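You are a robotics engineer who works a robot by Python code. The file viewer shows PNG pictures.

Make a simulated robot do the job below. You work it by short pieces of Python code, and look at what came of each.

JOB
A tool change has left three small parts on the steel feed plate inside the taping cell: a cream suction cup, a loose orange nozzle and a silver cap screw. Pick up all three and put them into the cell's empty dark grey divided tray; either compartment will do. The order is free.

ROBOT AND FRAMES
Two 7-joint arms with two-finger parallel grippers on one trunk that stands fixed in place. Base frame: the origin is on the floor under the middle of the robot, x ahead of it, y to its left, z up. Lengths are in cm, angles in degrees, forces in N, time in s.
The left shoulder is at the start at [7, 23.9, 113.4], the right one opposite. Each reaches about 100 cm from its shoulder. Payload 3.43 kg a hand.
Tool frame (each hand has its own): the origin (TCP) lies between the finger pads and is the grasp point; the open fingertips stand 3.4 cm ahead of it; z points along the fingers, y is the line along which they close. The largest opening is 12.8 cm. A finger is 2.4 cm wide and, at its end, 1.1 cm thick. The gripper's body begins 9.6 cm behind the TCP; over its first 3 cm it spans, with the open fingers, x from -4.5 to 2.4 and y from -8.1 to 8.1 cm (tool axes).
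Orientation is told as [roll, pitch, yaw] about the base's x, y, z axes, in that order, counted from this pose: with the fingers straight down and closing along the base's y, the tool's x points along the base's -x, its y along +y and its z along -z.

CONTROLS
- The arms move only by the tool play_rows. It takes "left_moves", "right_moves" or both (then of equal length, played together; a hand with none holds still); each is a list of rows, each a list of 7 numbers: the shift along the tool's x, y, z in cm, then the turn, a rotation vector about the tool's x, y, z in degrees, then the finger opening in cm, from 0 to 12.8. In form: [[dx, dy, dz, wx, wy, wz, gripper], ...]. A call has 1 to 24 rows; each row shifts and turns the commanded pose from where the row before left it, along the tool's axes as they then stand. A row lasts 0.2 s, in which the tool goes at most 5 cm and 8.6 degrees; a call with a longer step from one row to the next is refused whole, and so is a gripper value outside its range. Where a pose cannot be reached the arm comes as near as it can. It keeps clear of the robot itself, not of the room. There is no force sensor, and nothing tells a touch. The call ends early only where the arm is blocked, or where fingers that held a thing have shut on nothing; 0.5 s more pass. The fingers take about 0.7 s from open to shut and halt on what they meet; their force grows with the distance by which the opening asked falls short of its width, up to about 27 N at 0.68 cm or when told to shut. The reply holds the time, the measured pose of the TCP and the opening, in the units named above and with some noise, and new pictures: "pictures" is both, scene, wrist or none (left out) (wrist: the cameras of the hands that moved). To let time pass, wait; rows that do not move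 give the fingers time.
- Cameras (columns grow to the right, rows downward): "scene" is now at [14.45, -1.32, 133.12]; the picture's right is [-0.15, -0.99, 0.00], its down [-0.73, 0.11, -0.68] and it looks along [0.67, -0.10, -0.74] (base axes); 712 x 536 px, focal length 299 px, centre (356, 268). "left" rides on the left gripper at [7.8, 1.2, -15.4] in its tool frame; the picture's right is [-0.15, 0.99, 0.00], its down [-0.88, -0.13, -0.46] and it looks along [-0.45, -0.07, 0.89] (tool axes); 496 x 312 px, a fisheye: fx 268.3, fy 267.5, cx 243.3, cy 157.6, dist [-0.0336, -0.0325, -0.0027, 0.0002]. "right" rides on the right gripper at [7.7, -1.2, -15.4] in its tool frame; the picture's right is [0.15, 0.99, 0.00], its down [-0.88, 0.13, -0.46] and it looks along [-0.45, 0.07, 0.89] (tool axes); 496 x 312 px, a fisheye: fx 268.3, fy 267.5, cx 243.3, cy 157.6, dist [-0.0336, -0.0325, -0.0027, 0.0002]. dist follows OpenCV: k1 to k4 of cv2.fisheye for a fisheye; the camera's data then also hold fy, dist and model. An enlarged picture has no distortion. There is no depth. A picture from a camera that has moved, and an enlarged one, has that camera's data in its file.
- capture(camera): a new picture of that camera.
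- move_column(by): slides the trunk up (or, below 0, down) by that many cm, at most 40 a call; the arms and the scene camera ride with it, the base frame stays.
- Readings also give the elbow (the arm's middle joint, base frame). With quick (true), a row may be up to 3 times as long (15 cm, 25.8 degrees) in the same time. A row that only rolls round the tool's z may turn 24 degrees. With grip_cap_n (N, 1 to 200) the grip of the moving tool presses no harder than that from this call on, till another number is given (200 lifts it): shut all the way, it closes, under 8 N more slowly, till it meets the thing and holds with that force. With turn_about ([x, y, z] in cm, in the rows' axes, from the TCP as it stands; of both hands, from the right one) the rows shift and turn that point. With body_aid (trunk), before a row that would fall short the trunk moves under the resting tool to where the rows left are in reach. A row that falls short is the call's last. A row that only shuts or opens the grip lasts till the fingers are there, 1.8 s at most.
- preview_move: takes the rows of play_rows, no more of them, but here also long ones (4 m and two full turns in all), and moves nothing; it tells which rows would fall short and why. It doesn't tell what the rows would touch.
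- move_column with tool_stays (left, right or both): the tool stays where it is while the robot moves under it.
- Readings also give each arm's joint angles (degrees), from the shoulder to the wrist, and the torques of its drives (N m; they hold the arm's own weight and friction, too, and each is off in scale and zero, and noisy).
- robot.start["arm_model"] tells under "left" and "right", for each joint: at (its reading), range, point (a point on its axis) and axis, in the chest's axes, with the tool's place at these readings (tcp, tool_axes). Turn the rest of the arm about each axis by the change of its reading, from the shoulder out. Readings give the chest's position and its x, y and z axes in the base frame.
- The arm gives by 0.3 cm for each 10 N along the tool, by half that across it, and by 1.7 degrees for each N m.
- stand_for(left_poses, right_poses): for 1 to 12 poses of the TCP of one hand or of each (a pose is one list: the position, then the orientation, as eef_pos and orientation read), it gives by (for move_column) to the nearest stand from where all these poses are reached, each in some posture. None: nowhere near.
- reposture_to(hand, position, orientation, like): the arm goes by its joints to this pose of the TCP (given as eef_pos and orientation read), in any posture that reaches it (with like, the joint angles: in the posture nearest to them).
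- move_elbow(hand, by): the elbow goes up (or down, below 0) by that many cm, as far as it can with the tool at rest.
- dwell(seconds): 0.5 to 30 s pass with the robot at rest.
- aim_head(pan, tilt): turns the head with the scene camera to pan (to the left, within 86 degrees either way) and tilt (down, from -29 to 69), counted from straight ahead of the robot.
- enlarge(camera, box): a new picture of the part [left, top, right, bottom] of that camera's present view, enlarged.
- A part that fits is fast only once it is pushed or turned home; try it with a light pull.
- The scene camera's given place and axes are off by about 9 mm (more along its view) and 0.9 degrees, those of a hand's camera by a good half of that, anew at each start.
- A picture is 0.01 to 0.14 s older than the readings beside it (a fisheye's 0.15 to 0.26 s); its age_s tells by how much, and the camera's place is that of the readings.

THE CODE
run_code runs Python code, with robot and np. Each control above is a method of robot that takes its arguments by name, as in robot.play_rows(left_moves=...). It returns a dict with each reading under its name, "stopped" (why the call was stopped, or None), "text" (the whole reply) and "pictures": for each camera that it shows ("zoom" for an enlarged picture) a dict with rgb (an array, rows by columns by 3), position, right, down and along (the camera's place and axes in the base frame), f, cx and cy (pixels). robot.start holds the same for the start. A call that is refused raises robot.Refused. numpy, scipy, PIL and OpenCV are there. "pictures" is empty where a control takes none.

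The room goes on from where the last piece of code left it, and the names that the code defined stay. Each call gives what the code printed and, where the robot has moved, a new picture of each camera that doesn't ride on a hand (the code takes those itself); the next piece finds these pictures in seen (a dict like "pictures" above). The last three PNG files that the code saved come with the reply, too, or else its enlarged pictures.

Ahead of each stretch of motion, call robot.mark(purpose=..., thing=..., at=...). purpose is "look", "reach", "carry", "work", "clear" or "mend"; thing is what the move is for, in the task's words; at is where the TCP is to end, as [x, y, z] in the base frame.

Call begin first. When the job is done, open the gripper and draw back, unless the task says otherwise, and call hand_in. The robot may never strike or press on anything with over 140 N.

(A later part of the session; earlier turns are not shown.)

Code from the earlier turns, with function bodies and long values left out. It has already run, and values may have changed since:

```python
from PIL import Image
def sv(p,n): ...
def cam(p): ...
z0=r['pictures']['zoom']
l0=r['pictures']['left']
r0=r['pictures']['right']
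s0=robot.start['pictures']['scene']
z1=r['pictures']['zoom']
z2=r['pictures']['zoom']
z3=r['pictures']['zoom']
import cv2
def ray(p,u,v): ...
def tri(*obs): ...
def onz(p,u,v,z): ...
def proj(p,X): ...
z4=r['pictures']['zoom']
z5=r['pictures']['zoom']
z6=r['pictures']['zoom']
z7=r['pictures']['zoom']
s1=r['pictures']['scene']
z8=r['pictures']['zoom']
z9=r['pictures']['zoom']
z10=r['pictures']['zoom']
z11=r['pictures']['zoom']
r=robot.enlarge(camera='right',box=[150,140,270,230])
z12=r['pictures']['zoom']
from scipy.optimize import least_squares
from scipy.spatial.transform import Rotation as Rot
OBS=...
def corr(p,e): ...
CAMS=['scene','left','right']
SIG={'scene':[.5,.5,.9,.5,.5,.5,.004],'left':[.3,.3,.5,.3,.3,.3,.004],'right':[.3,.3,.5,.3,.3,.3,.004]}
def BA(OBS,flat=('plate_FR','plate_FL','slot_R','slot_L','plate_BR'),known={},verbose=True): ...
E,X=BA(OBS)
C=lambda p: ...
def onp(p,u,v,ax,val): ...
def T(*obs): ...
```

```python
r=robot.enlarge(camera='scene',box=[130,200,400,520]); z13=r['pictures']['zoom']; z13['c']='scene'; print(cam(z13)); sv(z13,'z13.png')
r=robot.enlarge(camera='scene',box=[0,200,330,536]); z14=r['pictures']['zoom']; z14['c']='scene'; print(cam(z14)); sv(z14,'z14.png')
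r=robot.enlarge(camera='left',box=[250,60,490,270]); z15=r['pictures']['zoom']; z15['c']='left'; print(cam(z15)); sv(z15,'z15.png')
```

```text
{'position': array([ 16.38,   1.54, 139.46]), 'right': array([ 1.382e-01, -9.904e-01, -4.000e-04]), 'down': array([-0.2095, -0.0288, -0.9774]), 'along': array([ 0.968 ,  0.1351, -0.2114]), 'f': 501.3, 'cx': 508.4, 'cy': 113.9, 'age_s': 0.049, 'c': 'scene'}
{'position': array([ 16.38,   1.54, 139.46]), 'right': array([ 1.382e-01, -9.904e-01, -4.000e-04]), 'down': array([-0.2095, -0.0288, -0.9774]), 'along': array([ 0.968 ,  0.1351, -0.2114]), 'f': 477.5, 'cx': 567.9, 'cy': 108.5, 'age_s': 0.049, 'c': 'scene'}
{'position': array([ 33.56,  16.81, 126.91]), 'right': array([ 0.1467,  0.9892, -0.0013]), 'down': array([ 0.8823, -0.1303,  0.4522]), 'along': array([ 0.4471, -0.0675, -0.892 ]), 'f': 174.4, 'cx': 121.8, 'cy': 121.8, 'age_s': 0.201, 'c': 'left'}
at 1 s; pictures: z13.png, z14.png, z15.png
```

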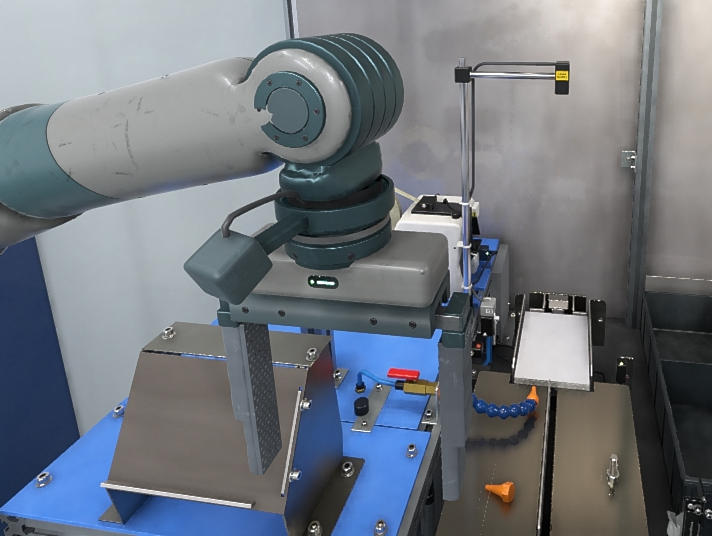

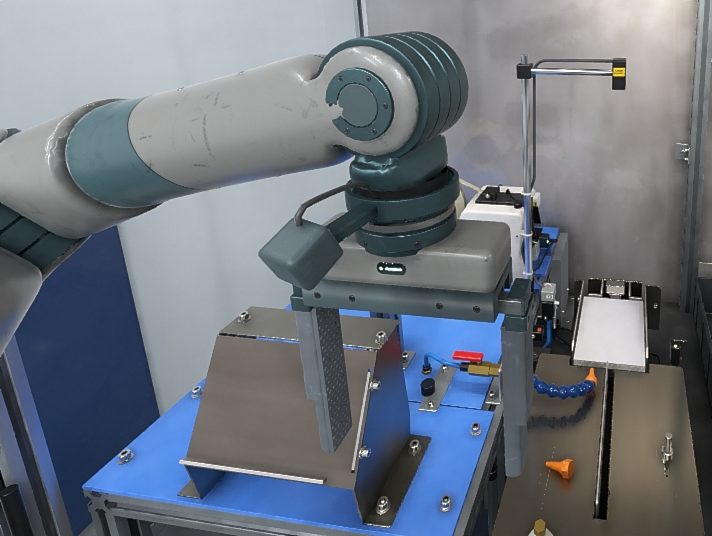

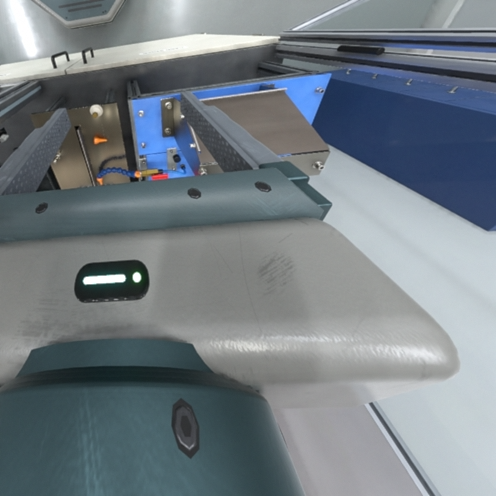

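```python
AM=robot.start['arm_model']['left']
CH=np.array(robot.start['chest position']); CA=np.array(robot.start['chest axes']).T
R0=np.diag([-1.,1,-1])
def ori2R(o): return Rot.from_euler('xyz',o,degrees=True).as_matrix()@R0
def R2ori(R): return Rot.from_matrix(R@R0).as_euler('xyz',degrees=True)
PT=np.array(AM['point']);AX=np.array(AM['axis']);AX/=np.linalg.norm(AX,axis=1)[:,None];Q0=np.array(AM['at']);RG=np.array(AM['range'])
def fk(q,ch=None):
    ch=CH if ch is None else ch
    R=np.eye(3);t=np.zeros(3);P=[];A=[]
    for i in range(7):
        P.append(R@PT[i]+t);A.append(R@AX[i])
        Ri=Rot.from_rotvec(AX[i]*np.radians(q[i]-Q0[i])).as_matrix()
        t=t+R@(PT[i]-Ri@PT[i]);R=R@Ri
    p=R@np.array(AM['tcp'])+t; Rt=R@np.array(AM['tool_axes']).T
    return CA@p+ch,CA@Rt,np.array(P)@CA.T+ch,np.array(A)@CA.T
def ik(p,R,q,n=60):
    q=np.array(q,float)
    for _ in range(n):
        pc,Rc,P,A=fk(q); e=np.r_[p-pc,20*Rot.from_matrix(R@Rc.T).as_rotvec()]
        if np.linalg.norm(e)<.01: break
        J=np.vstack([np.cross(A,pc-P).T,20*A.T])
        dq=np.degrees(J.T@np.linalg.solve(J@J.T+1*np.eye(6),e)); dq*=min(1,8/abs(dq).max())
        q=np.clip(q+dq,RG[:,0],RG[:,1])
    return q,np.linalg.norm(e)
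BOX={'post':[41.3,45.9,-13,-8.8,70,200],'brk':[45.5,48.4,-11,-7,95.5,104],'pane':[41,43,-80,-13,70,200],'plate':[47,73.3,-7.2,13.3,75,89.8],
'blade':[51.5,73,3.1,3.7,89,91.4],'mag':[72,92,-5,10,80,93],'sens':[74,82,-9,-5,75,90],'blue':[46,100,15,60,75,92],'valve':[63,68,14,25,90,96],'hose':[63,72,4,16,90,94],
'cover':[55,64,25,46,90,106.5],'cover2':[48,55,25,46,90,101],'mast':[78,92,13,20,90,131],'laser':[78,92,1,20,121,131],
'trF':[65.3,66.6,-28,-13,75,84],'trL':[65.5,106,-14.2,-13,75,84],'trR':[65.5,106,-28,-26.8,75,84],'trD':[85.5,86.5,-28,-13,75,84]}
def spheres(q,w=2,ch=None):
    p,R,P,A=fk(q,ch);S=[]
    for s in np.linspace(0,1,8): S.append(('upper',P[1]*(1-s)+P[3]*s,6.5))
    for s in np.linspace(0,1,4): S.append(('fore',P[3]*(1-s)+P[4]*s,5.5))
    for s in np.linspace(0,1,8): S.append(('fore',P[4]*(1-s)+P[5]*s,4.5))
    for s in(-2.5,2.5): S.append(('wrist',P[5]+A[5]*s,4.5))
    S.append(('flange',p+R@[0,0,-17],4.5))
    for y in(-6,-3,0,3,6):
        for x in(-2.5,.5):
            for z in(-11.5,-13): S.append(('body',p+R@[x,y,z],2.3))
    S.append(('cam',p+R@[8.5,1.3,-16.7],3.0))
    for z in np.linspace(-9,2.4,8):
        for s in(-1,1): S.append(('finger',p+R@[0,s*(w/2+.6),z],1.3))
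    return S
def clear(q,w=2,k=4,skip=(),ch=None):
    D={}
    for n,c,r in spheres(q,w,ch):
        for b,B in BOX.items():
            if (n,b) in skip: continue
            B=np.array(B).reshape(3,2); d=np.linalg.norm(np.maximum(0,np.maximum(B[:,0]-c,c-B[:,1])))-r
            D[n,b]=min(D.get((n,b),99),d)
    return [(a+'-'+b,round(float(d),1)) for (a,b),d in sorted(D.items(),key=lambda x:x[1])[:k]]
print(fk(Q0)[0],fk(Q0)[2][3])
# overlay
im=z14['rgb'].copy()
for n,c,r in spheres(Q0,12.8):
    cc=C(z14); 
    if (c-cc['position'])@cc['along']<8: continue
    u=proj(cc,c+[.35,0,0]); cv2.circle(im,tuple(int(a) for a in u),int(cc['f']*r/((c-cc['position'])@cc['along'])),(255,0,0),1)
for sx in(-1.2,1.2):
    for sy in(-6.4,6.4):
        u=proj(C(z14),np.array([41.34+sx,15.78+sy,111.57-3.4])); cv2.circle(im,tuple(int(a) for a in u),2,(0,255,0),-1)
Image.fromarray(im).save('o.png')
qc,_=ik(np.array([48.3,8.5,93.7]),ori2R([0,0,0]),Q0);print(qc.round(),fk(qc)[2][3].round(),clear(qc))
qm,_=ik(np.array([62,-5,102]),ori2R([0,-10,0]),qc);print(qm.round(),fk(qm)[2][3].round(),clear(qm))
for x in(72,74,76):
  for o in ([-10,-15,0],[-15,-15,0],[-10,-20,0],[-15,-10,0],[0,-20,-30],[-10,-15,-20],[-18,-18,10]):
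    q,e=ik(np.array([x,-20,80]),ori2R(o),qm);print(x,o,round(e,2),q.round(),fk(q)[2][3].round(),fk(q)[2][5].round(),clear(q))
```

```text
[ 40.964621  15.749837 111.61455 ] [ 40.490227  48.111219 125.43303 ]
[ 91.  29. -84. 121.  94. -95.  92.] [ 46.  42. 114.] [('finger-plate', 0.2), ('finger-blade', 3.2), ('finger-blue', 3.6), ('fore-cover', 5.2)]
[ 98.   9. -83.  88.  88. -96.  79.] [ 49.  27. 120.] [('cam-post', 4.0), ('wrist-post', 5.7), ('finger-hose', 8.0), ('fore-post', 8.1)]
72 [-10, -15, 0] 0.0 [ 80. -11. -90.  51.  72. -69.  63.] [ 48.  12. 106.] [ 66. -16. 102.] [('body-sens', 1.6), ('finger-trL', 2.1), ('body-plate', 2.5), ('finger-trF', 2.9)]
72 [-15, -15, 0] 0.0 [ 78.  -8. -88.  55.  72. -66.  63.] [ 48.  15. 105.] [ 66. -14. 102.] [('body-sens', 0.7), ('body-plate', 1.4), ('finger-trL', 1.6), ('finger-trF', 2.9)]
72 [-10, -20, 0] 0.0 [ 80. -10. -92.  57.  66. -67.  69.] [ 48.  14. 106.] [ 64. -16. 102.] [('finger-trL', 2.1), ('body-sens', 2.2), ('finger-trF', 2.4), ('body-plate', 2.5)]
72 [-15, -10, 0] 0.0 [ 78. -10. -86.  48.  77. -69.  57.] [ 48.  13. 105.] [ 68. -14. 102.] [('body-sens', 0.2), ('body-plate', 1.5), ('finger-trL', 1.7), ('body-trL', 3.3)]
72 [0, -20, -30] 0.0 [ 80. -11. -93.  54.  71. -67.  38.] [ 48.  13. 106.] [ 65. -16. 102.] [('finger-trF', 1.9), ('body-sens', 2.3), ('finger-trL', 2.4), ('cam-plate', 2.7)]
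72 [-10, -15, -20] 0.0 [ 79. -10. -88.  49.  77. -68.  38.] [ 48.  13. 105.] [ 68. -14. 102.] [('body-sens', 1.1), ('finger-trL', 1.8), ('body-plate', 1.9), ('finger-trF', 2.8)]
72 [-18, -18, 10] 0.0 [ 78.  -7. -90.  61.  65. -64.  79.] [ 48.  16. 105.] [ 64. -14. 101.] [('body-plate', 1.2), ('finger-trL', 1.6), ('finger-trF', 2.1), ('body-sens', 2.2)]
74 [-10, -15, 0] 0.0 [ 80. -14. -89.  43.  73. -68.  58.] [ 47.  10. 106.] [ 68. -16. 102.] [('body-sens', 0.9), ('finger-trL', 2.1), ('body-plate', 2.5), ('finger-trR', 3.5)]
74 [-15, -15, 0] 0.0 [ 78. -11. -87.  47.  74. -65.  57.] [ 48.  13. 105.] [ 68. -14. 102.] [('body-sens', -0.1), ('body-plate', 1.4), ('finger-trL', 1.6), ('body-trL', 3.1)]
74 [-10, -20, 0] 0.01 [ 80. -12. -91.  50.  68. -66.  64.] [ 48.  12. 106.] [ 66. -16. 102.] [('body-sens', 1.0), ('finger-trL', 2.1), ('body-plate', 2.5), ('body-trL', 3.3)]
74 [-15, -10, 0] 0.0 [ 79. -14. -85.  39.  79. -68.  51.] [ 47.  11. 106.] [ 70. -14. 102.] [('body-sens', -0.1), ('body-plate', 1.5), ('finger-trL', 1.7), ('body-trL', 3.3)]
74 [0, -20, -30] 0.01 [ 80. -13. -92.  47.  72. -66.  33.] [ 47.  11. 106.] [ 67. -16. 102.] [('body-sens', 1.4), ('finger-trL', 2.4), ('cam-plate', 2.7), ('body-plate', 3.2)]
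74 [-10, -15, -20] 0.0 [ 79. -13. -87.  40.  79. -68.  32.] [ 47.  11. 106.] [ 70. -14. 102.] [('body-sens', 0.2), ('finger-trL', 1.8), ('body-plate', 1.9), ('cam-plate', 2.9)]
74 [-18, -18, 10] 0.0 [ 78.  -8. -89.  54.  66. -63.  74.] [ 48.  14. 105.] [ 66. -14. 101.] [('body-sens', 0.5), ('body-plate', 1.2), ('finger-trL', 1.6), ('body-trL', 2.4)]
76 [-10, -15, 0] 0.0 [ 80. -18. -88.  32.  75. -67.  50.] [ 46.   8. 106.] [ 70. -16. 102.] [('body-sens', 0.8), ('finger-trL', 2.1), ('body-plate', 2.5), ('finger-trR', 3.5)]
76 [-15, -15, 0] 0.0 [ 78. -14. -86.  38.  75. -64.  51.] [ 47.  11. 105.] [ 70. -14. 102.] [('body-sens', -0.1), ('body-plate', 1.4), ('finger-trL', 1.6), ('body-trL', 3.1)]
76 [-10, -20, 0] 0.01 [ 79. -14. -90.  42.  70. -65.  58.] [ 47.  10. 106.] [ 68. -16. 102.] [('body-sens', 0.8), ('finger-trL', 2.1), ('body-plate', 2.5), ('body-trL', 3.3)]
76 [-15, -10, 0] 0.0 [ 79. -19. -84.  26.  81. -67.  42.] [ 46.   7. 106.] [ 72. -14. 102.] [('body-sens', -0.3), ('body-plate', 1.5), ('finger-trL', 1.7), ('body-trL', 3.3)]
76 [0, -20, -30] 0.01 [ 80. -16. -91.  38.  74. -65.  26.] [ 47.   9. 106.] [ 69. -16. 102.] [('body-sens', 1.4), ('finger-trL', 2.4), ('cam-plate', 2.7), ('body-plate', 3.5)]
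76 [-10, -15, -20] 0.0 [ 79. -18. -85.  27.  81. -67.  24.] [ 46.   8. 106.] [ 72. -14. 102.] [('body-sens', 0.2), ('finger-trL', 1.8), ('body-plate', 2.4), ('cam-plate', 2.9)]
76 [-18, -18, 10] 0.0 [ 78. -11. -88.  47.  68. -62.  69.] [ 48.  13. 105.] [ 68. -14. 101.] [('body-sens', -0.5), ('body-plate', 1.2), ('finger-trL', 1.6), ('body-trL', 2.4)]
at 1 s; pictures: o.png
```

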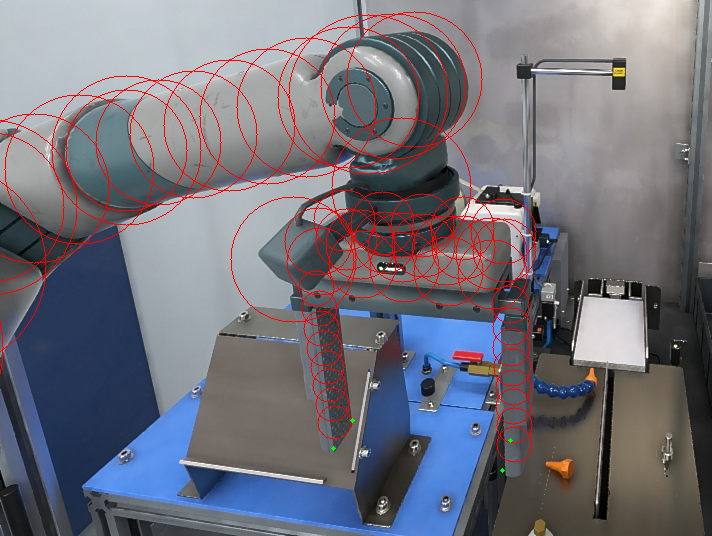

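```python
from scipy.interpolate import CubicSpline, PchipInterpolator
ST={'r':robot.start}
def pose():
    r=ST['r']; return np.array(r['left_eef_pos']),ori2R(r['left_orientation'])
def path(wps,g0,v=3.2,w=5.5,start=None,smooth=2.5):
    # wps: list of (pos, ori, grip); polyline with rounded corners, eased timing
    p0,Ra=pose() if start is None else start
    K=[np.r_[p0,R2ori(Ra),g0]]+[np.r_[p,o,g] for p,o,g in wps];K=np.array(K,float)
    d=[max(np.linalg.norm(b[:3]-a[:3]),np.degrees(Rot.from_matrix(ori2R(a[3:6]).T@ori2R(b[3:6])).magnitude())*v/w,.05) for a,b in zip(K,K[1:])]
    s=np.r_[0,np.cumsum(d)];L=s[-1];ss=np.linspace(0,L,400)
    D=np.array([np.interp(ss,s,K[:,i]) for i in range(7)]).T
    m=int(min(smooth/L*400,150))
    if m>1 and len(wps)>1:
        P=np.vstack([2*D[0]-D[m:0:-1],D,2*D[-1]-D[-2:-m-2:-1]]);k=np.ones(2*m+1)/(2*m+1)
        D=np.array([np.convolve(P[:,i],k,'valid') for i in range(7)]).T
    n=max(2,int(np.ceil(L/v+1.6)))
    sp=np.minimum(1,np.minimum((np.arange(n)+1)/2.2,(n-np.arange(n))/3.2));u=np.r_[0,np.cumsum(sp)]/sp.sum()*L
    return np.array([np.interp(u,ss,D[:,i]) for i in range(7)]).T
def rows(W):
    out=[]
    for a,b in zip(W,W[1:]):
        Ra,Rb=ori2R(a[3:6]),ori2R(b[3:6])
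        out.append([float(x) for x in np.r_[Ra.T@(b[:3]-a[:3]),np.degrees(Rot.from_matrix(Ra.T@Rb).as_rotvec()),np.clip(b[6],0,12.8)]])
    return out
def check(W,q=None,k=3):
    q=np.array(ST['r']['left_joint angles']) if q is None else q
    for a in W[1:]:
        q,e=ik(a[:3],ori2R(a[3:6]),q); print(a.round(1),round(e,2),fk(q)[2][3].round(),clear(q,max(a[6],1),k))
    return q
def show(r): print({k:r[k] for k in ('stopped','t','left_eef_pos','left_orientation','left_grip_width','left_elbow','left_joint angles','left_joint torques','chest position') if k in r})
def play(R,**kw):
    r=robot.play_rows(left_moves=R,pictures='none',**kw); ST['r']=r; show(r); return r
def shot(c,box=None,name=None):
    p=robot.capture(camera=c)['pictures'][c] if box is None else robot.enlarge(camera=c,box=box)['pictures']['zoom']
    p['c']=c
    if name: sv(p,name)
    return p
np.set_printoptions(suppress=True,linewidth=200)
def crop(p,b,s,n): Image.fromarray(p['rgb']).crop(b).resize(((b[2]-b[0])*s,(b[3]-b[1])*s),Image.BICUBIC).save(n)
crop(z4,(210,310,370,470),5,'c1.png');crop(z6,(275,60,375,160),7,'c2.png')
print([onp(z4,u,v,2,92.4) for u,v in[(268,323),(289,330),(290,346),(268,354),(245,347),(247,331)]])
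print(T((z4,366,156),(z7,355,246),(z10,329,383)),X['noz_tip'])
```

```text
[array([48.77,  8.49, 92.4 ]), array([48.48,  7.99, 92.4 ]), array([47.99,  7.96, 92.4 ]), array([47.83,  8.46, 92.4 ]), array([48.12,  9.  , 92.4 ]), array([48.6 ,  8.98, 92.4 ])]
(array([55.48,  6.48, 90.58]), [0.08, 0.07, 0.03]) [56.17720061  9.33387618 90.14973636]
at 1 s; pictures: c1.png, c2.png
```

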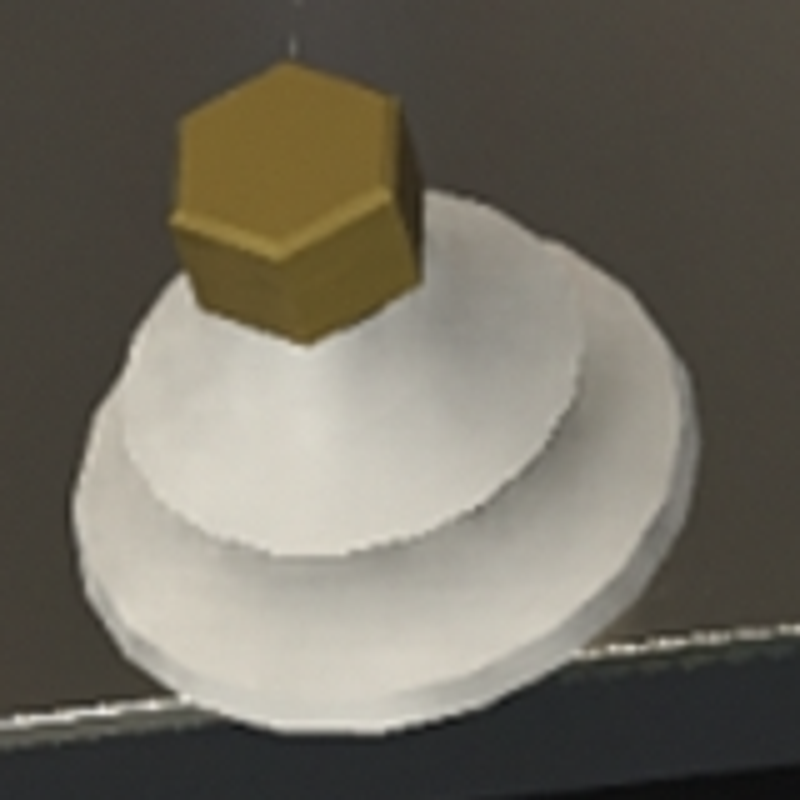

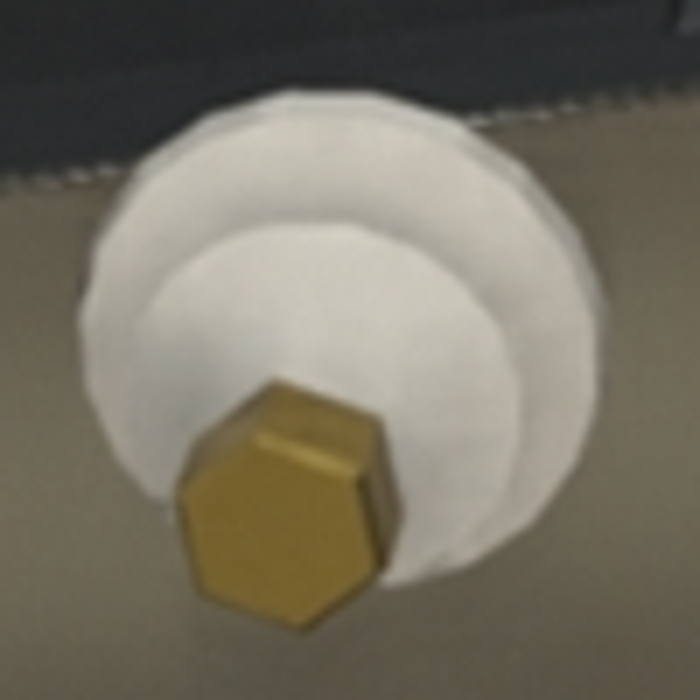

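```python
robot.mark(purpose='look',thing='feed plate and tray',at=[41.3,15.8,111.6])
r=robot.aim_head(pan=12,tilt=38); ST['r']=r; s2=r['pictures']['scene']; s2['c']='scene'
z16=shot('scene',[300,190,560,420],'z16.png')
W=path([([48.3,8.5,104],[0,0,0],5),([48.3,8.5,100],[0,0,0],4.5)],12.8)
check(W)
robot.mark(purpose='reach',thing='cream suction cup',at=[48.3,8.5,100])
play(rows(W))
l1=shot('left',None,'l1.png'); z17=shot('left',[160,70,330,230],'z17.png'); print(cam(z17))
```

```text
[ 42.1  14.9 110.7  -0.1   0.1   0.2  11.9] 0.0 [ 41.  47. 125.] [('finger-cover2', 8.7), ('finger-cover', 12.2), ('finger-brk', 15.0)]
[ 43.7  13.3 109.   -0.1   0.1   0.1  10.1] 0.0 [ 42.  46. 124.] [('finger-cover2', 8.0), ('finger-cover', 11.5), ('finger-blue', 13.4)]
[ 45.5  11.5 107.1  -0.    0.    0.1   8.2] 0.0 [ 44.  44. 123.] [('finger-cover2', 8.6), ('finger-blue', 11.4), ('finger-cover', 11.7)]
[ 47.2   9.6 105.2  -0.    0.    0.    6.2] 0.0 [ 45.  43. 121.] [('finger-blue', 9.6), ('body-post', 10.2), ('finger-cover2', 10.5)]
[ 48.2   8.6 102.9  -0.    0.    0.    5. ] 0.0 [ 46.  42. 120.] [('finger-blue', 7.8), ('finger-blade', 8.5), ('body-post', 9.3)]
[ 48.3   8.5 101.    0.    0.    0.    4.6] 0.0 [ 46.  42. 119.] [('finger-blue', 6.2), ('finger-blade', 6.8), ('finger-plate', 7.5)]
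[ 48.3   8.5 100.    0.    0.    0.    4.5] 0.0 [ 46.  42. 118.] [('finger-blue', 5.4), ('finger-blade', 5.9), ('finger-plate', 6.5)]
{'stopped': None, 't': 5.4, 'left_eef_pos': [48.16, 8.33, 100.13], 'left_orientation': [0.1, -0.1, 0.0], 'left_grip_width': 4.59, 'left_elbow': [45.56, 41.84, 120.23], 'left_joint angles': [99.3, 29.0, -83.7, 119.8, 102.0, -95.2, 91.8], 'left_joint torques': [34.79, 0.46, 10.53, -2.09, 0.15, -0.03, 0.0], 'chest position': [0.42, 0.02, 113.37]}
{'position': array([ 40.37,   9.29, 115.41]), 'right': array([0.1466, 0.9892, 0.0015]), 'down': array([ 0.8785, -0.1309,  0.4596]), 'along': array([ 0.4548, -0.066 , -0.8882]), 'f': 720.8, 'cx': 242.6, 'cy': 271.6, 'age_s': 0.217, 'c': 'left'}
at 5 s; pictures: scene, z16.png, l1.png, z17.png
```

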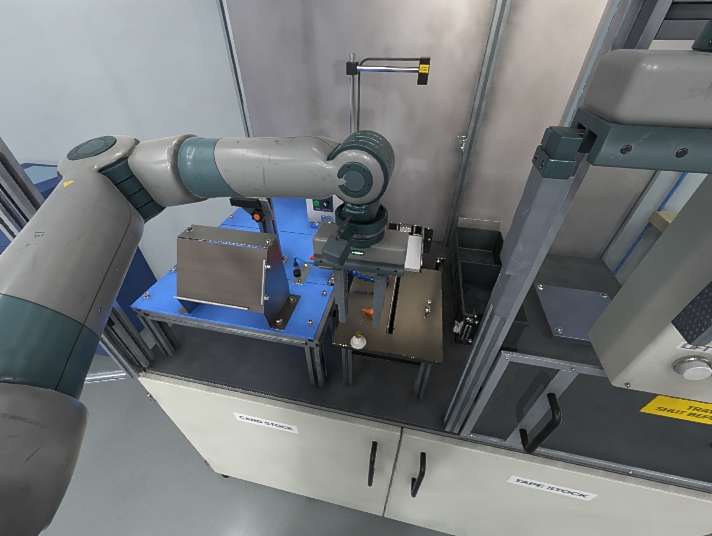

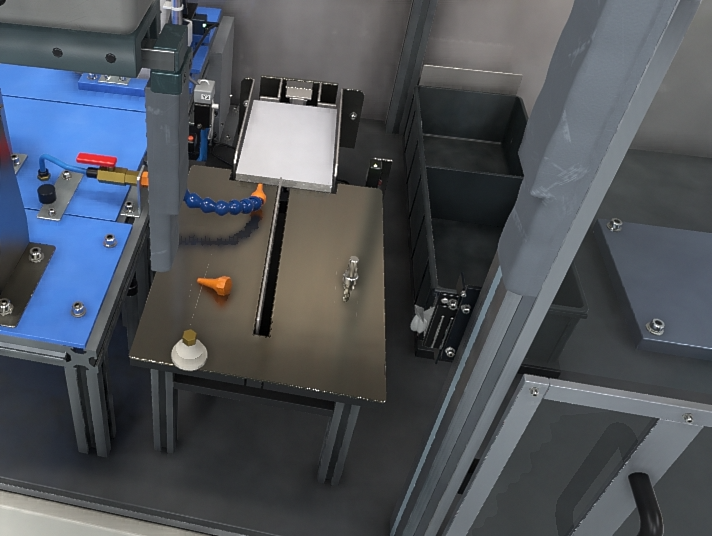

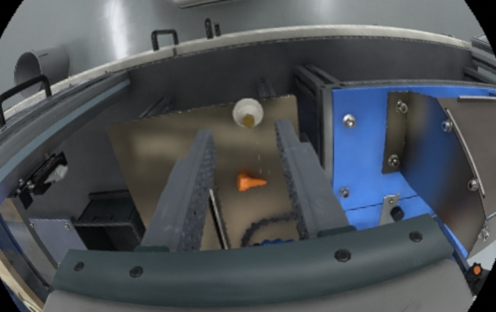

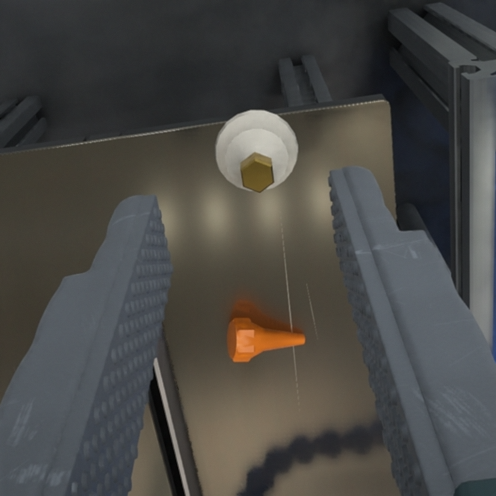

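```python
z18=shot('left',[50,110,200,270],'z18.png')
z19=shot('scene',[325,270,445,375],'z19.png')
im=z17['rgb'].copy();p,R=pose()
for sx in(-1.2,1.2):
    for sy in(-1,1):
        u=proj(C(z17),p+R@[sx,sy*4.59/2,3.4]); cv2.circle(im,tuple(int(round(a)) for a in u),1,(0,255,0),-1)
for n in X:
    u=proj(C(z17),X[n]); cv2.circle(im,tuple(int(round(a)) for a in u),1,(255,0,0),-1)
Image.fromarray(im).resize((992,992),Image.BICUBIC).save('o.png')
```

```text
at 5 s; pictures: z18.png, z19.png, o.png
```

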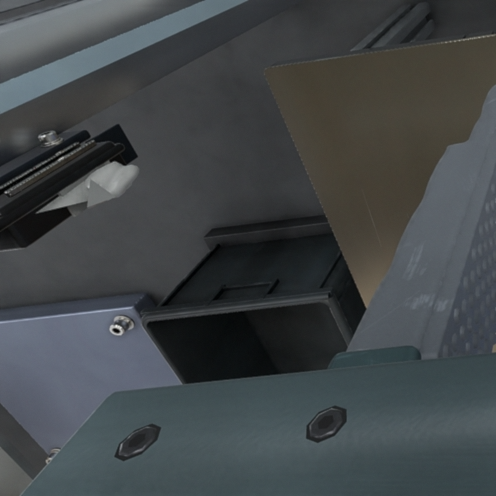

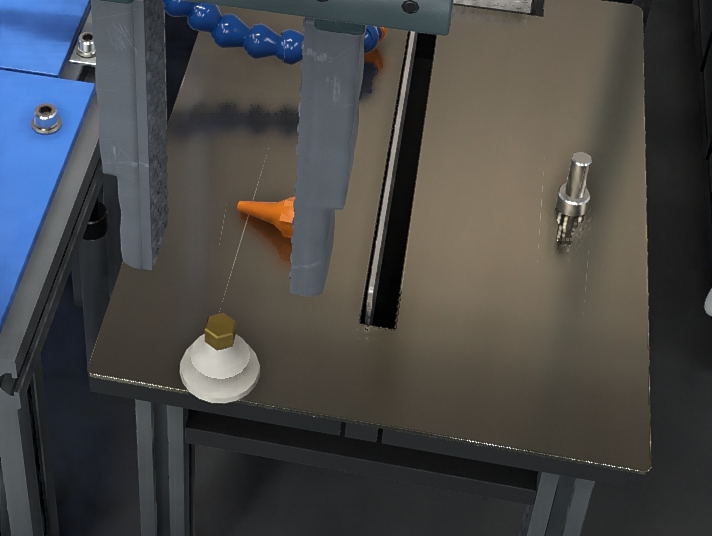

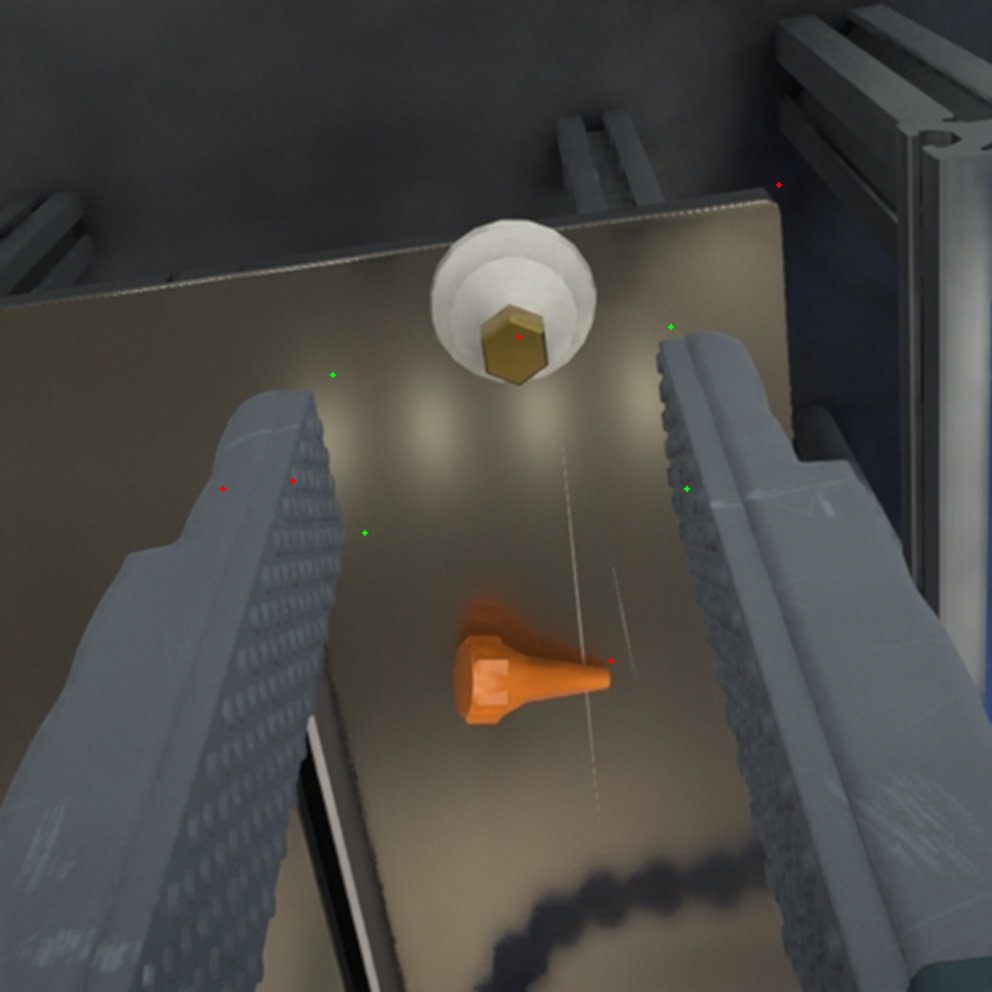

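```python
OBS['cup_top']+=[(z17,257.5,175.5),(z19,220,324),(z16,189,335)]
OBS['noz_tip']+=[(z17,305,339.5),(z19,238,206)]
OBS['plate_FL']+=[(z17,389.5,100),(z19,88,374),(z16,130,357)]
OBS['plate_FR']+=[(z18,263,68),(z19,651,471),(z16,386,402)]
OBS['screw_top']+=[(z19,581,159)]
OBS['slot_R']+=[(z19,396,329)];OBS['slot_L']+=[(z19,360,323)]
OBS['plate_BR']+=[(z16,383,188)]
OBS['tray_FR']+=[(z18,141,314),(z16,588,313)];OBS['tray_FL']+=[(z18,334,292)]
OBS['tray_BL']+=[(z16,417,86)];OBS['tray_divL']+=[(z16,427,167)]
OBS['gp_s2']+=[(z18,116,329),(z16,657,324)];OBS['gp_s1']+=[(z16,616,222)]
OBS['hatch_s1']+=[(z16,535,391)];OBS['hatch_s2']+=[(z16,689,419)]
p,R=pose();KN={}
OBS['f1a']=[(z17,156,195.5),(z19,291,292)];KN['f1a']=(p+R@[1.05,-2.3,3.4],np.array([.12,.06,.08]))
OBS['f1b']=[(z17,330,171),(z19,155,268)];KN['f1b']=(p+R@[1.05,2.3,3.4],np.array([.12,.06,.08]))
OBS['f1c']=[(z17,173,265)];KN['f1c']=(p+R@[-1.05,-2.3,3.4],np.array([.15,.08,.15]))
OBS['f1d']=[(z19,167,228)];KN['f1d']=(p+R@[-1.05,2.3,3.4],np.array([.15,.08,.15]))
E,X=BA(OBS,known=KN)
```

```text
scene [-0.132 -0.536 -2.68  -0.358  0.237 -0.063  0.001]
left [ 0.125 -0.419  0.376 -0.903 -0.337 -0.105  0.001]
right [ 0.152  0.184  0.53  -0.968  0.157 -0.16   0.001]
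noz_tip [56.47  9.46 90.5 ] [0.22 0.07 0.27] [1.0, 0.3, 0.5, 2.6, 2.4, 1.2]
cup_top [48.52  8.6  92.72] [0.14 0.06 0.2 ] [1.5, 1.0, 0.9, 0.5, 0.7, 0.9]
screw_top [59.53 -3.98 93.04] [0.24 0.08 0.26] [1.6, 0.7, 0.7, 0.4, 1.5]
plate_FR [47.38 -7.01 90.06] [0.15 0.08 0.21] [0.5, 2.5, 1.3, 0.5, 1.1, 0.5]
plate_FL [47.41 13.39 90.04] [0.15 0.07 0.22] [1.0, 0.6, 1.1, 1.7, 1.0]
slot_R [51.71  2.44 90.12] [0.18 0.07 0.23] [1.5, 0.6, 0.7, 0.2, 1.2]
slot_L [51.75  3.8  90.07] [0.18 0.07 0.23] [1.7, 0.4, 0.7, 0.9, 0.7]
plate_BR [73.77 -7.05 90.08] [0.32 0.12 0.24] [0.8, 0.6, 1.7]
bs1 [58.49 18.15 92.07] [0.42 0.14 0.45] [1.3, 3.0, 1.3]
bs2 [50.   18.46 91.98] [0.28 0.13 0.38] [1.2, 1.8, 2.2]
brk_screw [ 46.77  -9.05 102.22] [0.24 0.09 0.27] [1.8, 0.2, 0.8]
tray_FR [ 65.84 -27.56  84.31] [0.31 0.21 0.33] [0.1, 0.7, 1.0, 0.7, 0.4]
tray_FL [ 65.81 -12.88  84.3 ] [0.3  0.13 0.33] [0.7, 0.9, 0.5]
tray_BL [106.74 -13.37  84.31] [0.65 0.21 0.35] [1.0, 0.5, 0.4]
tray_divL [ 82.86 -12.73  87.27] [2.65 0.52 1.95] [0.3, 0.3, 0.7]
gp_s1 [ 87.43 -37.4   79.17] [3.27 1.67 2.63] [0.5, 0.2, 0.5]
gp_s2 [ 72.18 -38.12  78.03] [0.46 0.37 0.49] [0.8, 0.5, 1.6, 2.1, 0.8]
hatch_s1 [ 41.78 -13.54 101.25] [0.22 0.12 0.3 ] [0.9, 0.6, 0.8]
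hatch_s2 [ 41.71 -21.85 101.3 ] [0.25 0.2  0.34] [0.9, 0.1, 0.8]
card_FR [73.21 -1.74 89.96] [2.07 0.14 1.7 ] [0.1, 0.1]
f1a [47.16  5.96 96.73] [0.08 0.06 0.07] [0.8, 1.0]
f1b [47.16 10.65 96.75] [0.08 0.05 0.08] [0.4, 0.7]
f1c [49.3   6.01 96.78] [0.1  0.06 0.15] [0.3]
f1d [49.14 10.66 96.69] [0.13 0.07 0.13] [0.9]
at 5 s; pictures: none, as the robot has not moved
```

```python
for b in BOX:
    BOX[b]=list(np.array(BOX[b])+[.3,.3,.1,.1,.3,.3])
robot.mark(purpose='reach',thing='cream suction cup',at=[48.5,8.6,95.35])
W=path([([48.5,8.6,95.35],[0,0,1],3.6)],4.5,v=2.5)
play(rows(W))
z20=shot('left',[190,100,300,210],'z20.png')
z21=shot('scene',[330,310,395,360],'z21.png')
```

```text
{'stopped': None, 't': 6.7, 'left_eef_pos': [48.48, 8.54, 95.21], 'left_orientation': [0.1, 0.1, 1.0], 'left_grip_width': 3.66, 'left_elbow': [45.81, 42.58, 116.72], 'left_joint angles': [94.9, 29.6, -86.5, 120.7, 96.6, -93.0, 92.4], 'left_joint torques': [33.9, 0.52, 10.23, -1.45, -0.05, 0.09, 0.0], 'chest position': [0.43, 0.03, 113.37]}
at 7 s; pictures: scene, z20.png, z21.png
```

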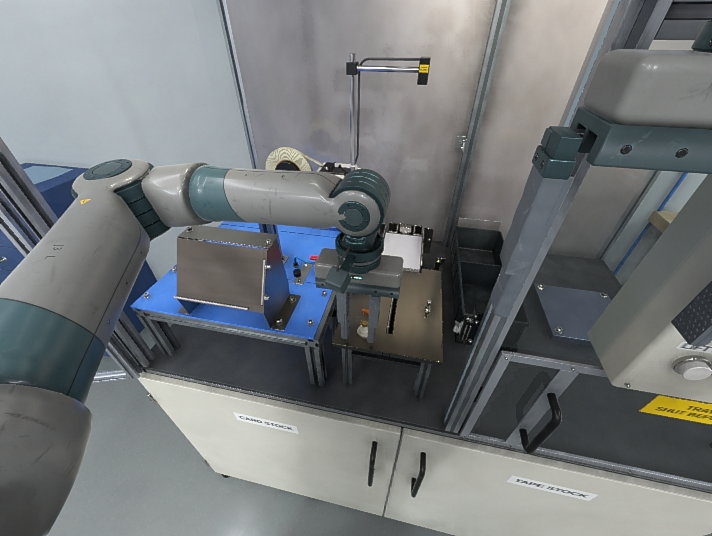

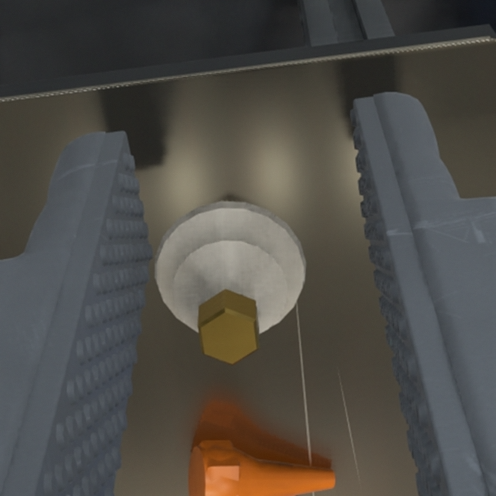

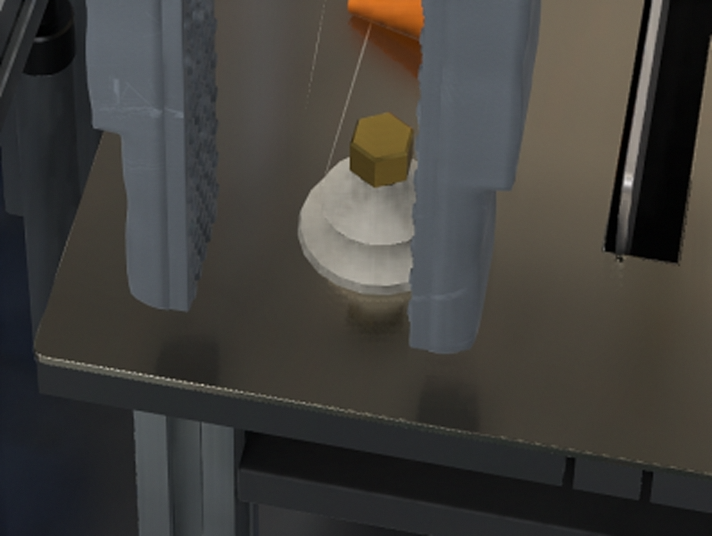

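```python
print(T((z20,229,335),(z21,382,134)), onp(z20,229,335,2,92.72), onp(z21,382,134,2,92.72))
z22=shot('left',[190,100,300,210],'z22.png')
z23=shot('scene',[325,270,445,375],'z23.png')
z24=shot('left',[150,90,330,250],'z24.png')
```

```text
(array([51.19,  7.98, 92.78]), [0.12, 0.12]) [51.12  8.06 92.72] [51.35  7.92 92.72]
at 7 s; pictures: z22.png, z23.png, z24.png
```

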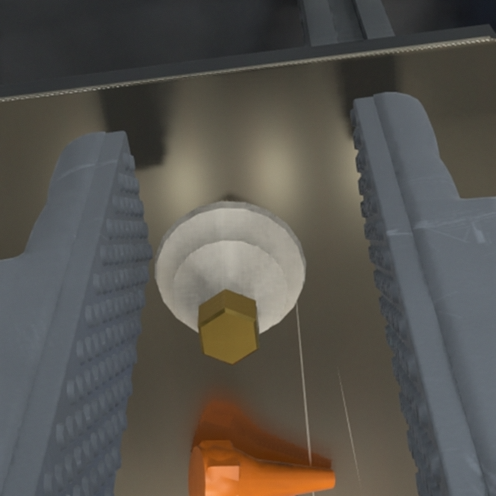

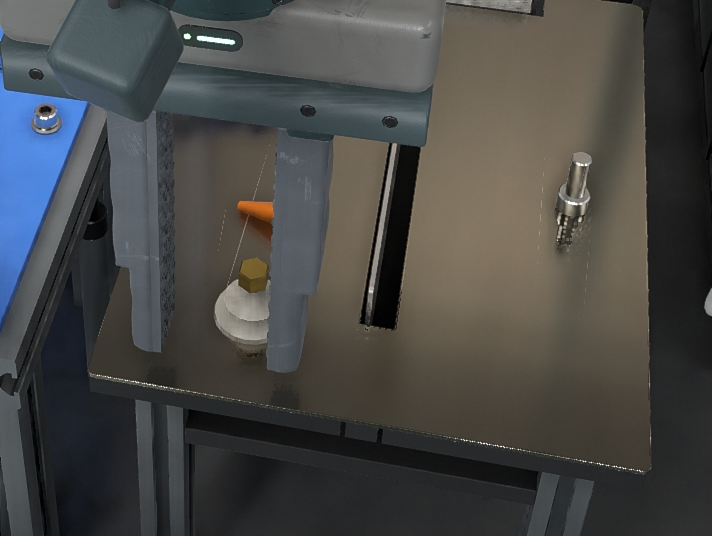

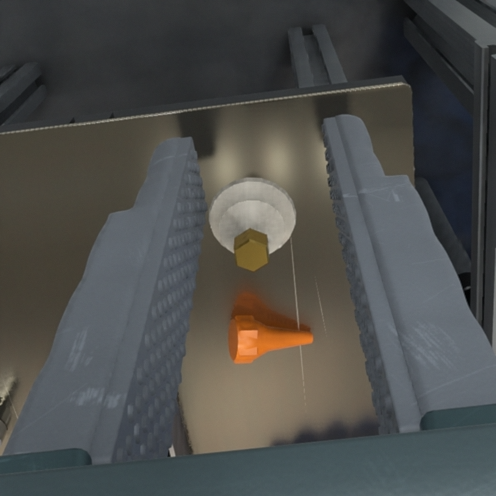

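```python
print([onp(z20,u,v,2,92.72) for u,v in[(225,307),(255,319),(258,349),(231,364),(202,353),(199,323)]])
robot.mark(purpose='reach',thing='cream suction cup',at=[51.15,8.05,95.3])
W=path([([51.15,8.05,95.3],[0,0,1],3.6)],3.6,v=2.5)
play(rows(W))
z25=shot('left',[190,100,300,210],'z25.png')
z26=shot('scene',[330,305,395,355],'z26.png')
```

```text
[array([50.55,  8.06, 92.72]), array([50.86,  8.55, 92.72]), array([51.47,  8.52, 92.72]), array([51.72,  8.01, 92.72]), array([51.43,  7.53, 92.72]), array([50.81,  7.57, 92.72])]
{'stopped': None, 't': 8.0, 'left_eef_pos': [51.15, 8.24, 95.33], 'left_orientation': [0.1, 0.1, 1.0], 'left_grip_width': 3.66, 'left_elbow': [45.96, 41.62, 116.78], 'left_joint angles': [94.6, 28.6, -86.6, 115.7, 96.0, -93.4, 88.3], 'left_joint torques': [35.77, -0.1, 10.67, -1.55, -0.04, 0.09, -0.02], 'chest position': [0.43, 0.02, 113.37]}
at 8 s; pictures: scene, z25.png, z26.png
```

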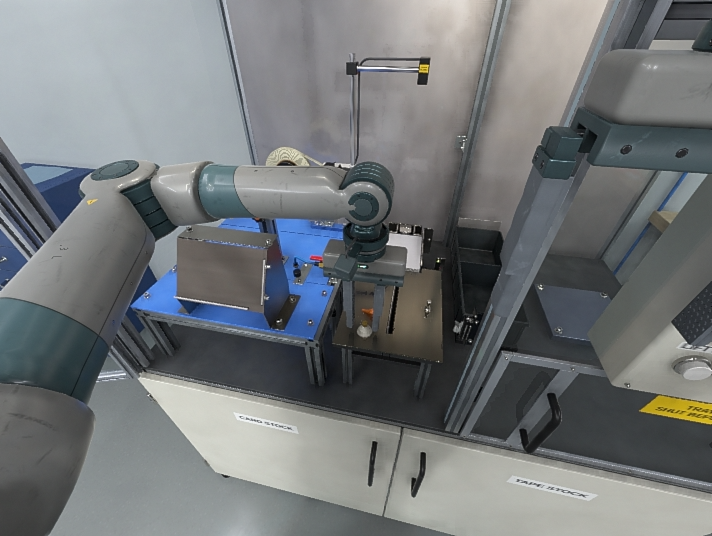

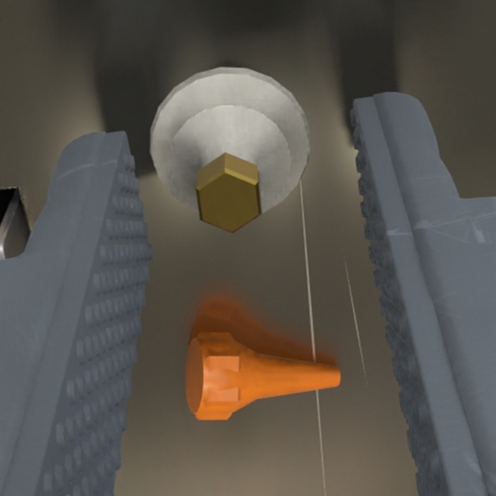

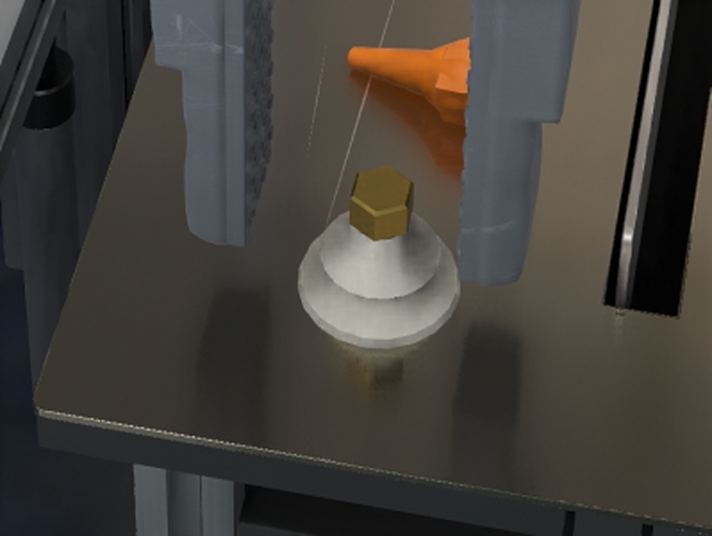

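```python
robot.mark(purpose='reach',thing='cream suction cup',at=[51.15,8.1,95.3])
play([[0,0,0,0,0,0,0]],grip_cap_n=12)
z27=shot('left',[190,100,300,210],'z27.png')
z28=shot('scene',[330,305,395,355],'z28.png')
OT=[-3,-18,-22]
W=path([([51.2,8.1,102],[0,0,0],0),([63,-4,103],[-1,-8,-12],0),([71,-19,101],OT,0),([72,-19.7,94],OT,0),([73.5,-20.3,82],OT,0)],0)
check(W,k=5)
print(robot.preview_move(left_moves=rows(W))['text'])
```

```text
{'stopped': None, 't': 9.8, 'left_eef_pos': [51.12, 8.22, 95.34], 'left_orientation': [0.0, 0.2, 1.0], 'left_grip_width': 1.11, 'left_elbow': [45.93, 41.61, 116.91], 'left_joint angles': [95.3, 28.7, -87.3, 115.7, 96.4, -92.7, 88.2], 'left_joint torques': [35.06, 0.59, 10.8, -1.86, 0.15, -0.04, -0.08], 'chest position': [0.36, -0.06, 113.27]}
[51.1  8.2 96.8  0.   0.2  0.8  0. ] 0.0 [ 46.  42. 118.] [('finger-plate', 3.0), ('finger-blade', 3.0), ('finger-blue', 4.9), ('body-brk', 7.8), ('fore-cover', 7.8)]
[51.2  8.1 99.6 -0.   0.1  0.4  0. ] 0.0 [ 46.  41. 120.] [('finger-blade', 5.1), ('finger-plate', 5.8), ('finger-blue', 6.3), ('body-brk', 9.2), ('upper-cover', 9.4)]
[ 51.9   7.4 101.7  -0.1  -0.5  -0.7   0. ] 0.0 [ 46.  40. 121.] [('finger-blade', 6.7), ('finger-plate', 7.9), ('finger-blue', 8.4), ('body-post', 9.0), ('body-brk', 10.2)]
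[ 53.9   5.4 102.2  -0.2  -1.8  -2.7   0. ] 0.0 [ 47.  38. 121.] [('finger-blade', 6.8), ('body-post', 8.1), ('finger-plate', 8.4), ('finger-hose', 9.5), ('body-brk', 9.8)]
[ 56.    3.1 102.4  -0.4  -3.3  -4.9   0. ] 0.0 [ 47.  36. 121.] [('finger-blade', 7.0), ('finger-hose', 7.8), ('body-post', 7.8), ('finger-plate', 8.6), ('wrist-post', 8.8)]
[ 58.2   0.9 102.6  -0.6  -4.7  -7.1   0. ] 0.0 [ 48.  34. 121.] [('finger-hose', 6.6), ('finger-blade', 7.3), ('wrist-post', 7.8), ('body-post', 8.2), ('finger-plate', 8.8)]
[ 60.4  -1.3 102.8  -0.8  -6.2  -9.3   0. ] 0.0 [ 49.  32. 121.] [('finger-hose', 6.6), ('wrist-post', 7.5), ('finger-blade', 8.1), ('cam-post', 8.4), ('finger-plate', 9.0)]
[ 62.5  -3.6 102.9  -1.   -7.7 -11.5   0. ] 0.0 [ 49.  29. 121.] [('wrist-post', 7.7), ('cam-post', 7.7), ('finger-hose', 7.8), ('finger-plate', 9.1), ('finger-blade', 9.3)]
[ 64.1  -6.2 102.7  -1.3  -9.4 -13.4   0. ] 0.0 [ 49.  27. 121.] [('cam-post', 7.1), ('wrist-post', 7.9), ('finger-plate', 8.9), ('finger-mag', 9.0), ('upper-cover', 9.1)]
[ 65.6  -8.9 102.3  -1.7 -11.3 -15.3   0. ] 0.0 [ 49.  24. 121.] [('cam-post', 6.8), ('finger-mag', 8.2), ('wrist-post', 8.3), ('finger-plate', 8.6), ('upper-cover', 8.7)]
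[ 67.1 -11.6 102.   -2.  -13.1 -17.1   0. ] 0.0 [ 49.  22. 120.] [('cam-post', 7.2), ('finger-mag', 8.4), ('upper-cover', 8.8), ('finger-plate', 8.9), ('wrist-post', 9.2)]
[ 68.5 -14.3 101.6  -2.4 -14.9 -18.9   0. ] 0.0 [ 49.  19. 120.] [('cam-post', 8.1), ('upper-cover', 9.3), ('finger-mag', 9.6), ('finger-sens', 9.9), ('finger-plate', 9.9)]
[ 70.  -17.1 101.3  -2.7 -16.7 -20.7   0. ] 0.0 [ 49.  16. 120.] [('cam-post', 9.4), ('upper-cover', 10.3), ('fore-post', 10.4), ('finger-sens', 10.6), ('wrist-post', 11.1)]
[ 71.  -18.9  99.9  -3.  -17.9 -21.9   0. ] 0.0 [ 49.  14. 119.] [('fore-post', 10.1), ('cam-post', 10.4), ('finger-sens', 10.8), ('upper-cover', 10.8), ('cam-brk', 11.1)]
[ 71.6 -19.4  97.   -3.  -18.  -22.    0. ] 0.0 [ 49.  14. 117.] [('finger-sens', 9.6), ('cam-brk', 9.9), ('finger-trL', 10.1), ('upper-cover', 10.1), ('fore-post', 10.2)]
[ 72.  -19.7  94.   -3.  -18.  -22.    0. ] 0.0 [ 49.  13. 115.] [('finger-trL', 7.5), ('finger-trF', 7.8), ('finger-trR', 8.0), ('finger-sens', 9.0), ('cam-brk', 9.3)]
[ 72.4 -19.9  90.9  -3.  -18.  -22.    0. ] 0.0 [ 49.  13. 113.] [('finger-trL', 5.4), ('finger-trR', 5.7), ('finger-trF', 5.9), ('body-mag', 8.7), ('finger-sens', 8.7)]
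[ 72.8 -20.   87.8  -3.  -18.  -22.    0. ] 0.0 [ 48.  12. 112.] [('finger-trL', 4.1), ('finger-trR', 4.1), ('finger-trF', 4.9), ('body-mag', 6.7), ('body-sens', 6.8)]
[ 73.1 -20.2  84.9  -3.  -18.  -22.    0. ] 0.0 [ 48.  12. 110.] [('finger-trL', 3.8), ('finger-trR', 3.8), ('body-sens', 4.4), ('finger-trF', 4.5), ('body-plate', 5.3)]
[ 73.4 -20.3  83.   -3.  -18.  -22.    0. ] 0.0 [ 48.  11. 109.] [('body-sens', 3.0), ('finger-trL', 3.5), ('finger-trR', 3.7), ('body-plate', 4.2), ('finger-trF', 4.2)]
[ 73.5 -20.3  82.   -3.  -18.  -22.    0. ] 0.0 [ 48.  11. 108.] [('body-sens', 2.5), ('finger-trL', 3.5), ('finger-trR', 3.7), ('body-plate', 3.8), ('finger-trF', 4.0)]
every row is in reach
at 10 s; pictures: scene, z27.png, z28.png
```

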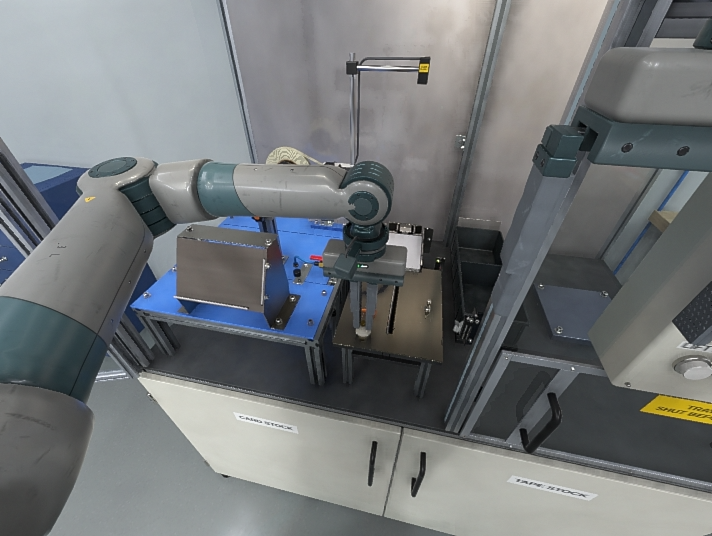

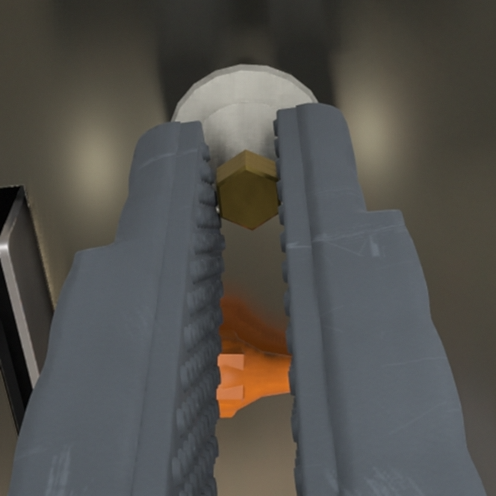

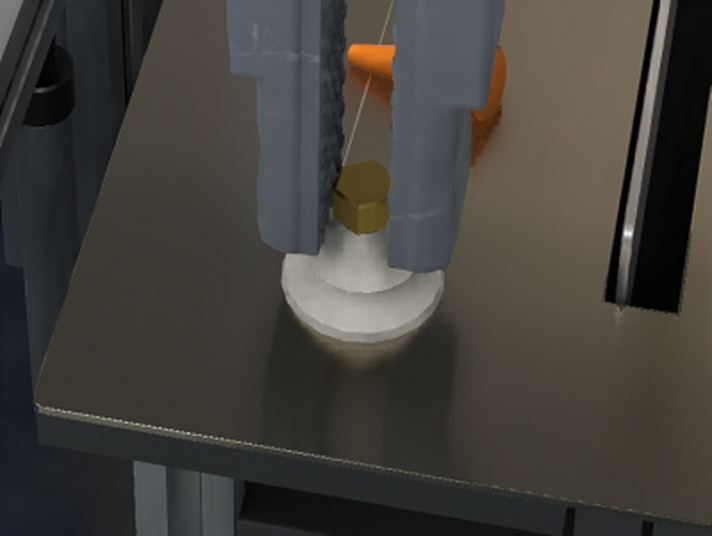

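```python
robot.mark(purpose='carry',thing='cream suction cup',at=[71.8,-19.6,95.5])
W=path([([51.2,8.1,102],[0,0,0],0),([63,-4,103],[-1,-8,-12],0),([71,-19,101],OT,0),([71.8,-19.6,95.5],OT,0)],0)
play(rows(W)); print(clear(np.array(ST['r']['left_joint angles']),1,6))
l2=shot('left',None,'l2.png')
z29=shot('left',[120,10,380,240],'z29.png')
z30=shot('scene',[380,190,560,370],'z30.png')
```

```text
{'stopped': None, 't': 13.8, 'left_eef_pos': [71.67, -19.89, 95.56], 'left_orientation': [-3.0, -18.3, -22.1], 'left_grip_width': 1.11, 'left_elbow': [49.1, 13.89, 115.86], 'left_joint angles': [93.4, -9.3, -87.3, 57.3, 80.8, -78.4, 44.9], 'left_joint torques': [41.73, 1.3, 9.54, -0.89, -0.32, 0.3, 0.01], 'chest position': [0.42, -0.15, 113.26]}
[('finger-trF', 9.2), ('finger-trL', 9.2), ('cam-brk', 9.2), ('upper-cover', 9.5), ('finger-sens', 9.5), ('finger-trR', 9.6)]
at 14 s; pictures: scene, l2.png, z29.png, z30.png
```

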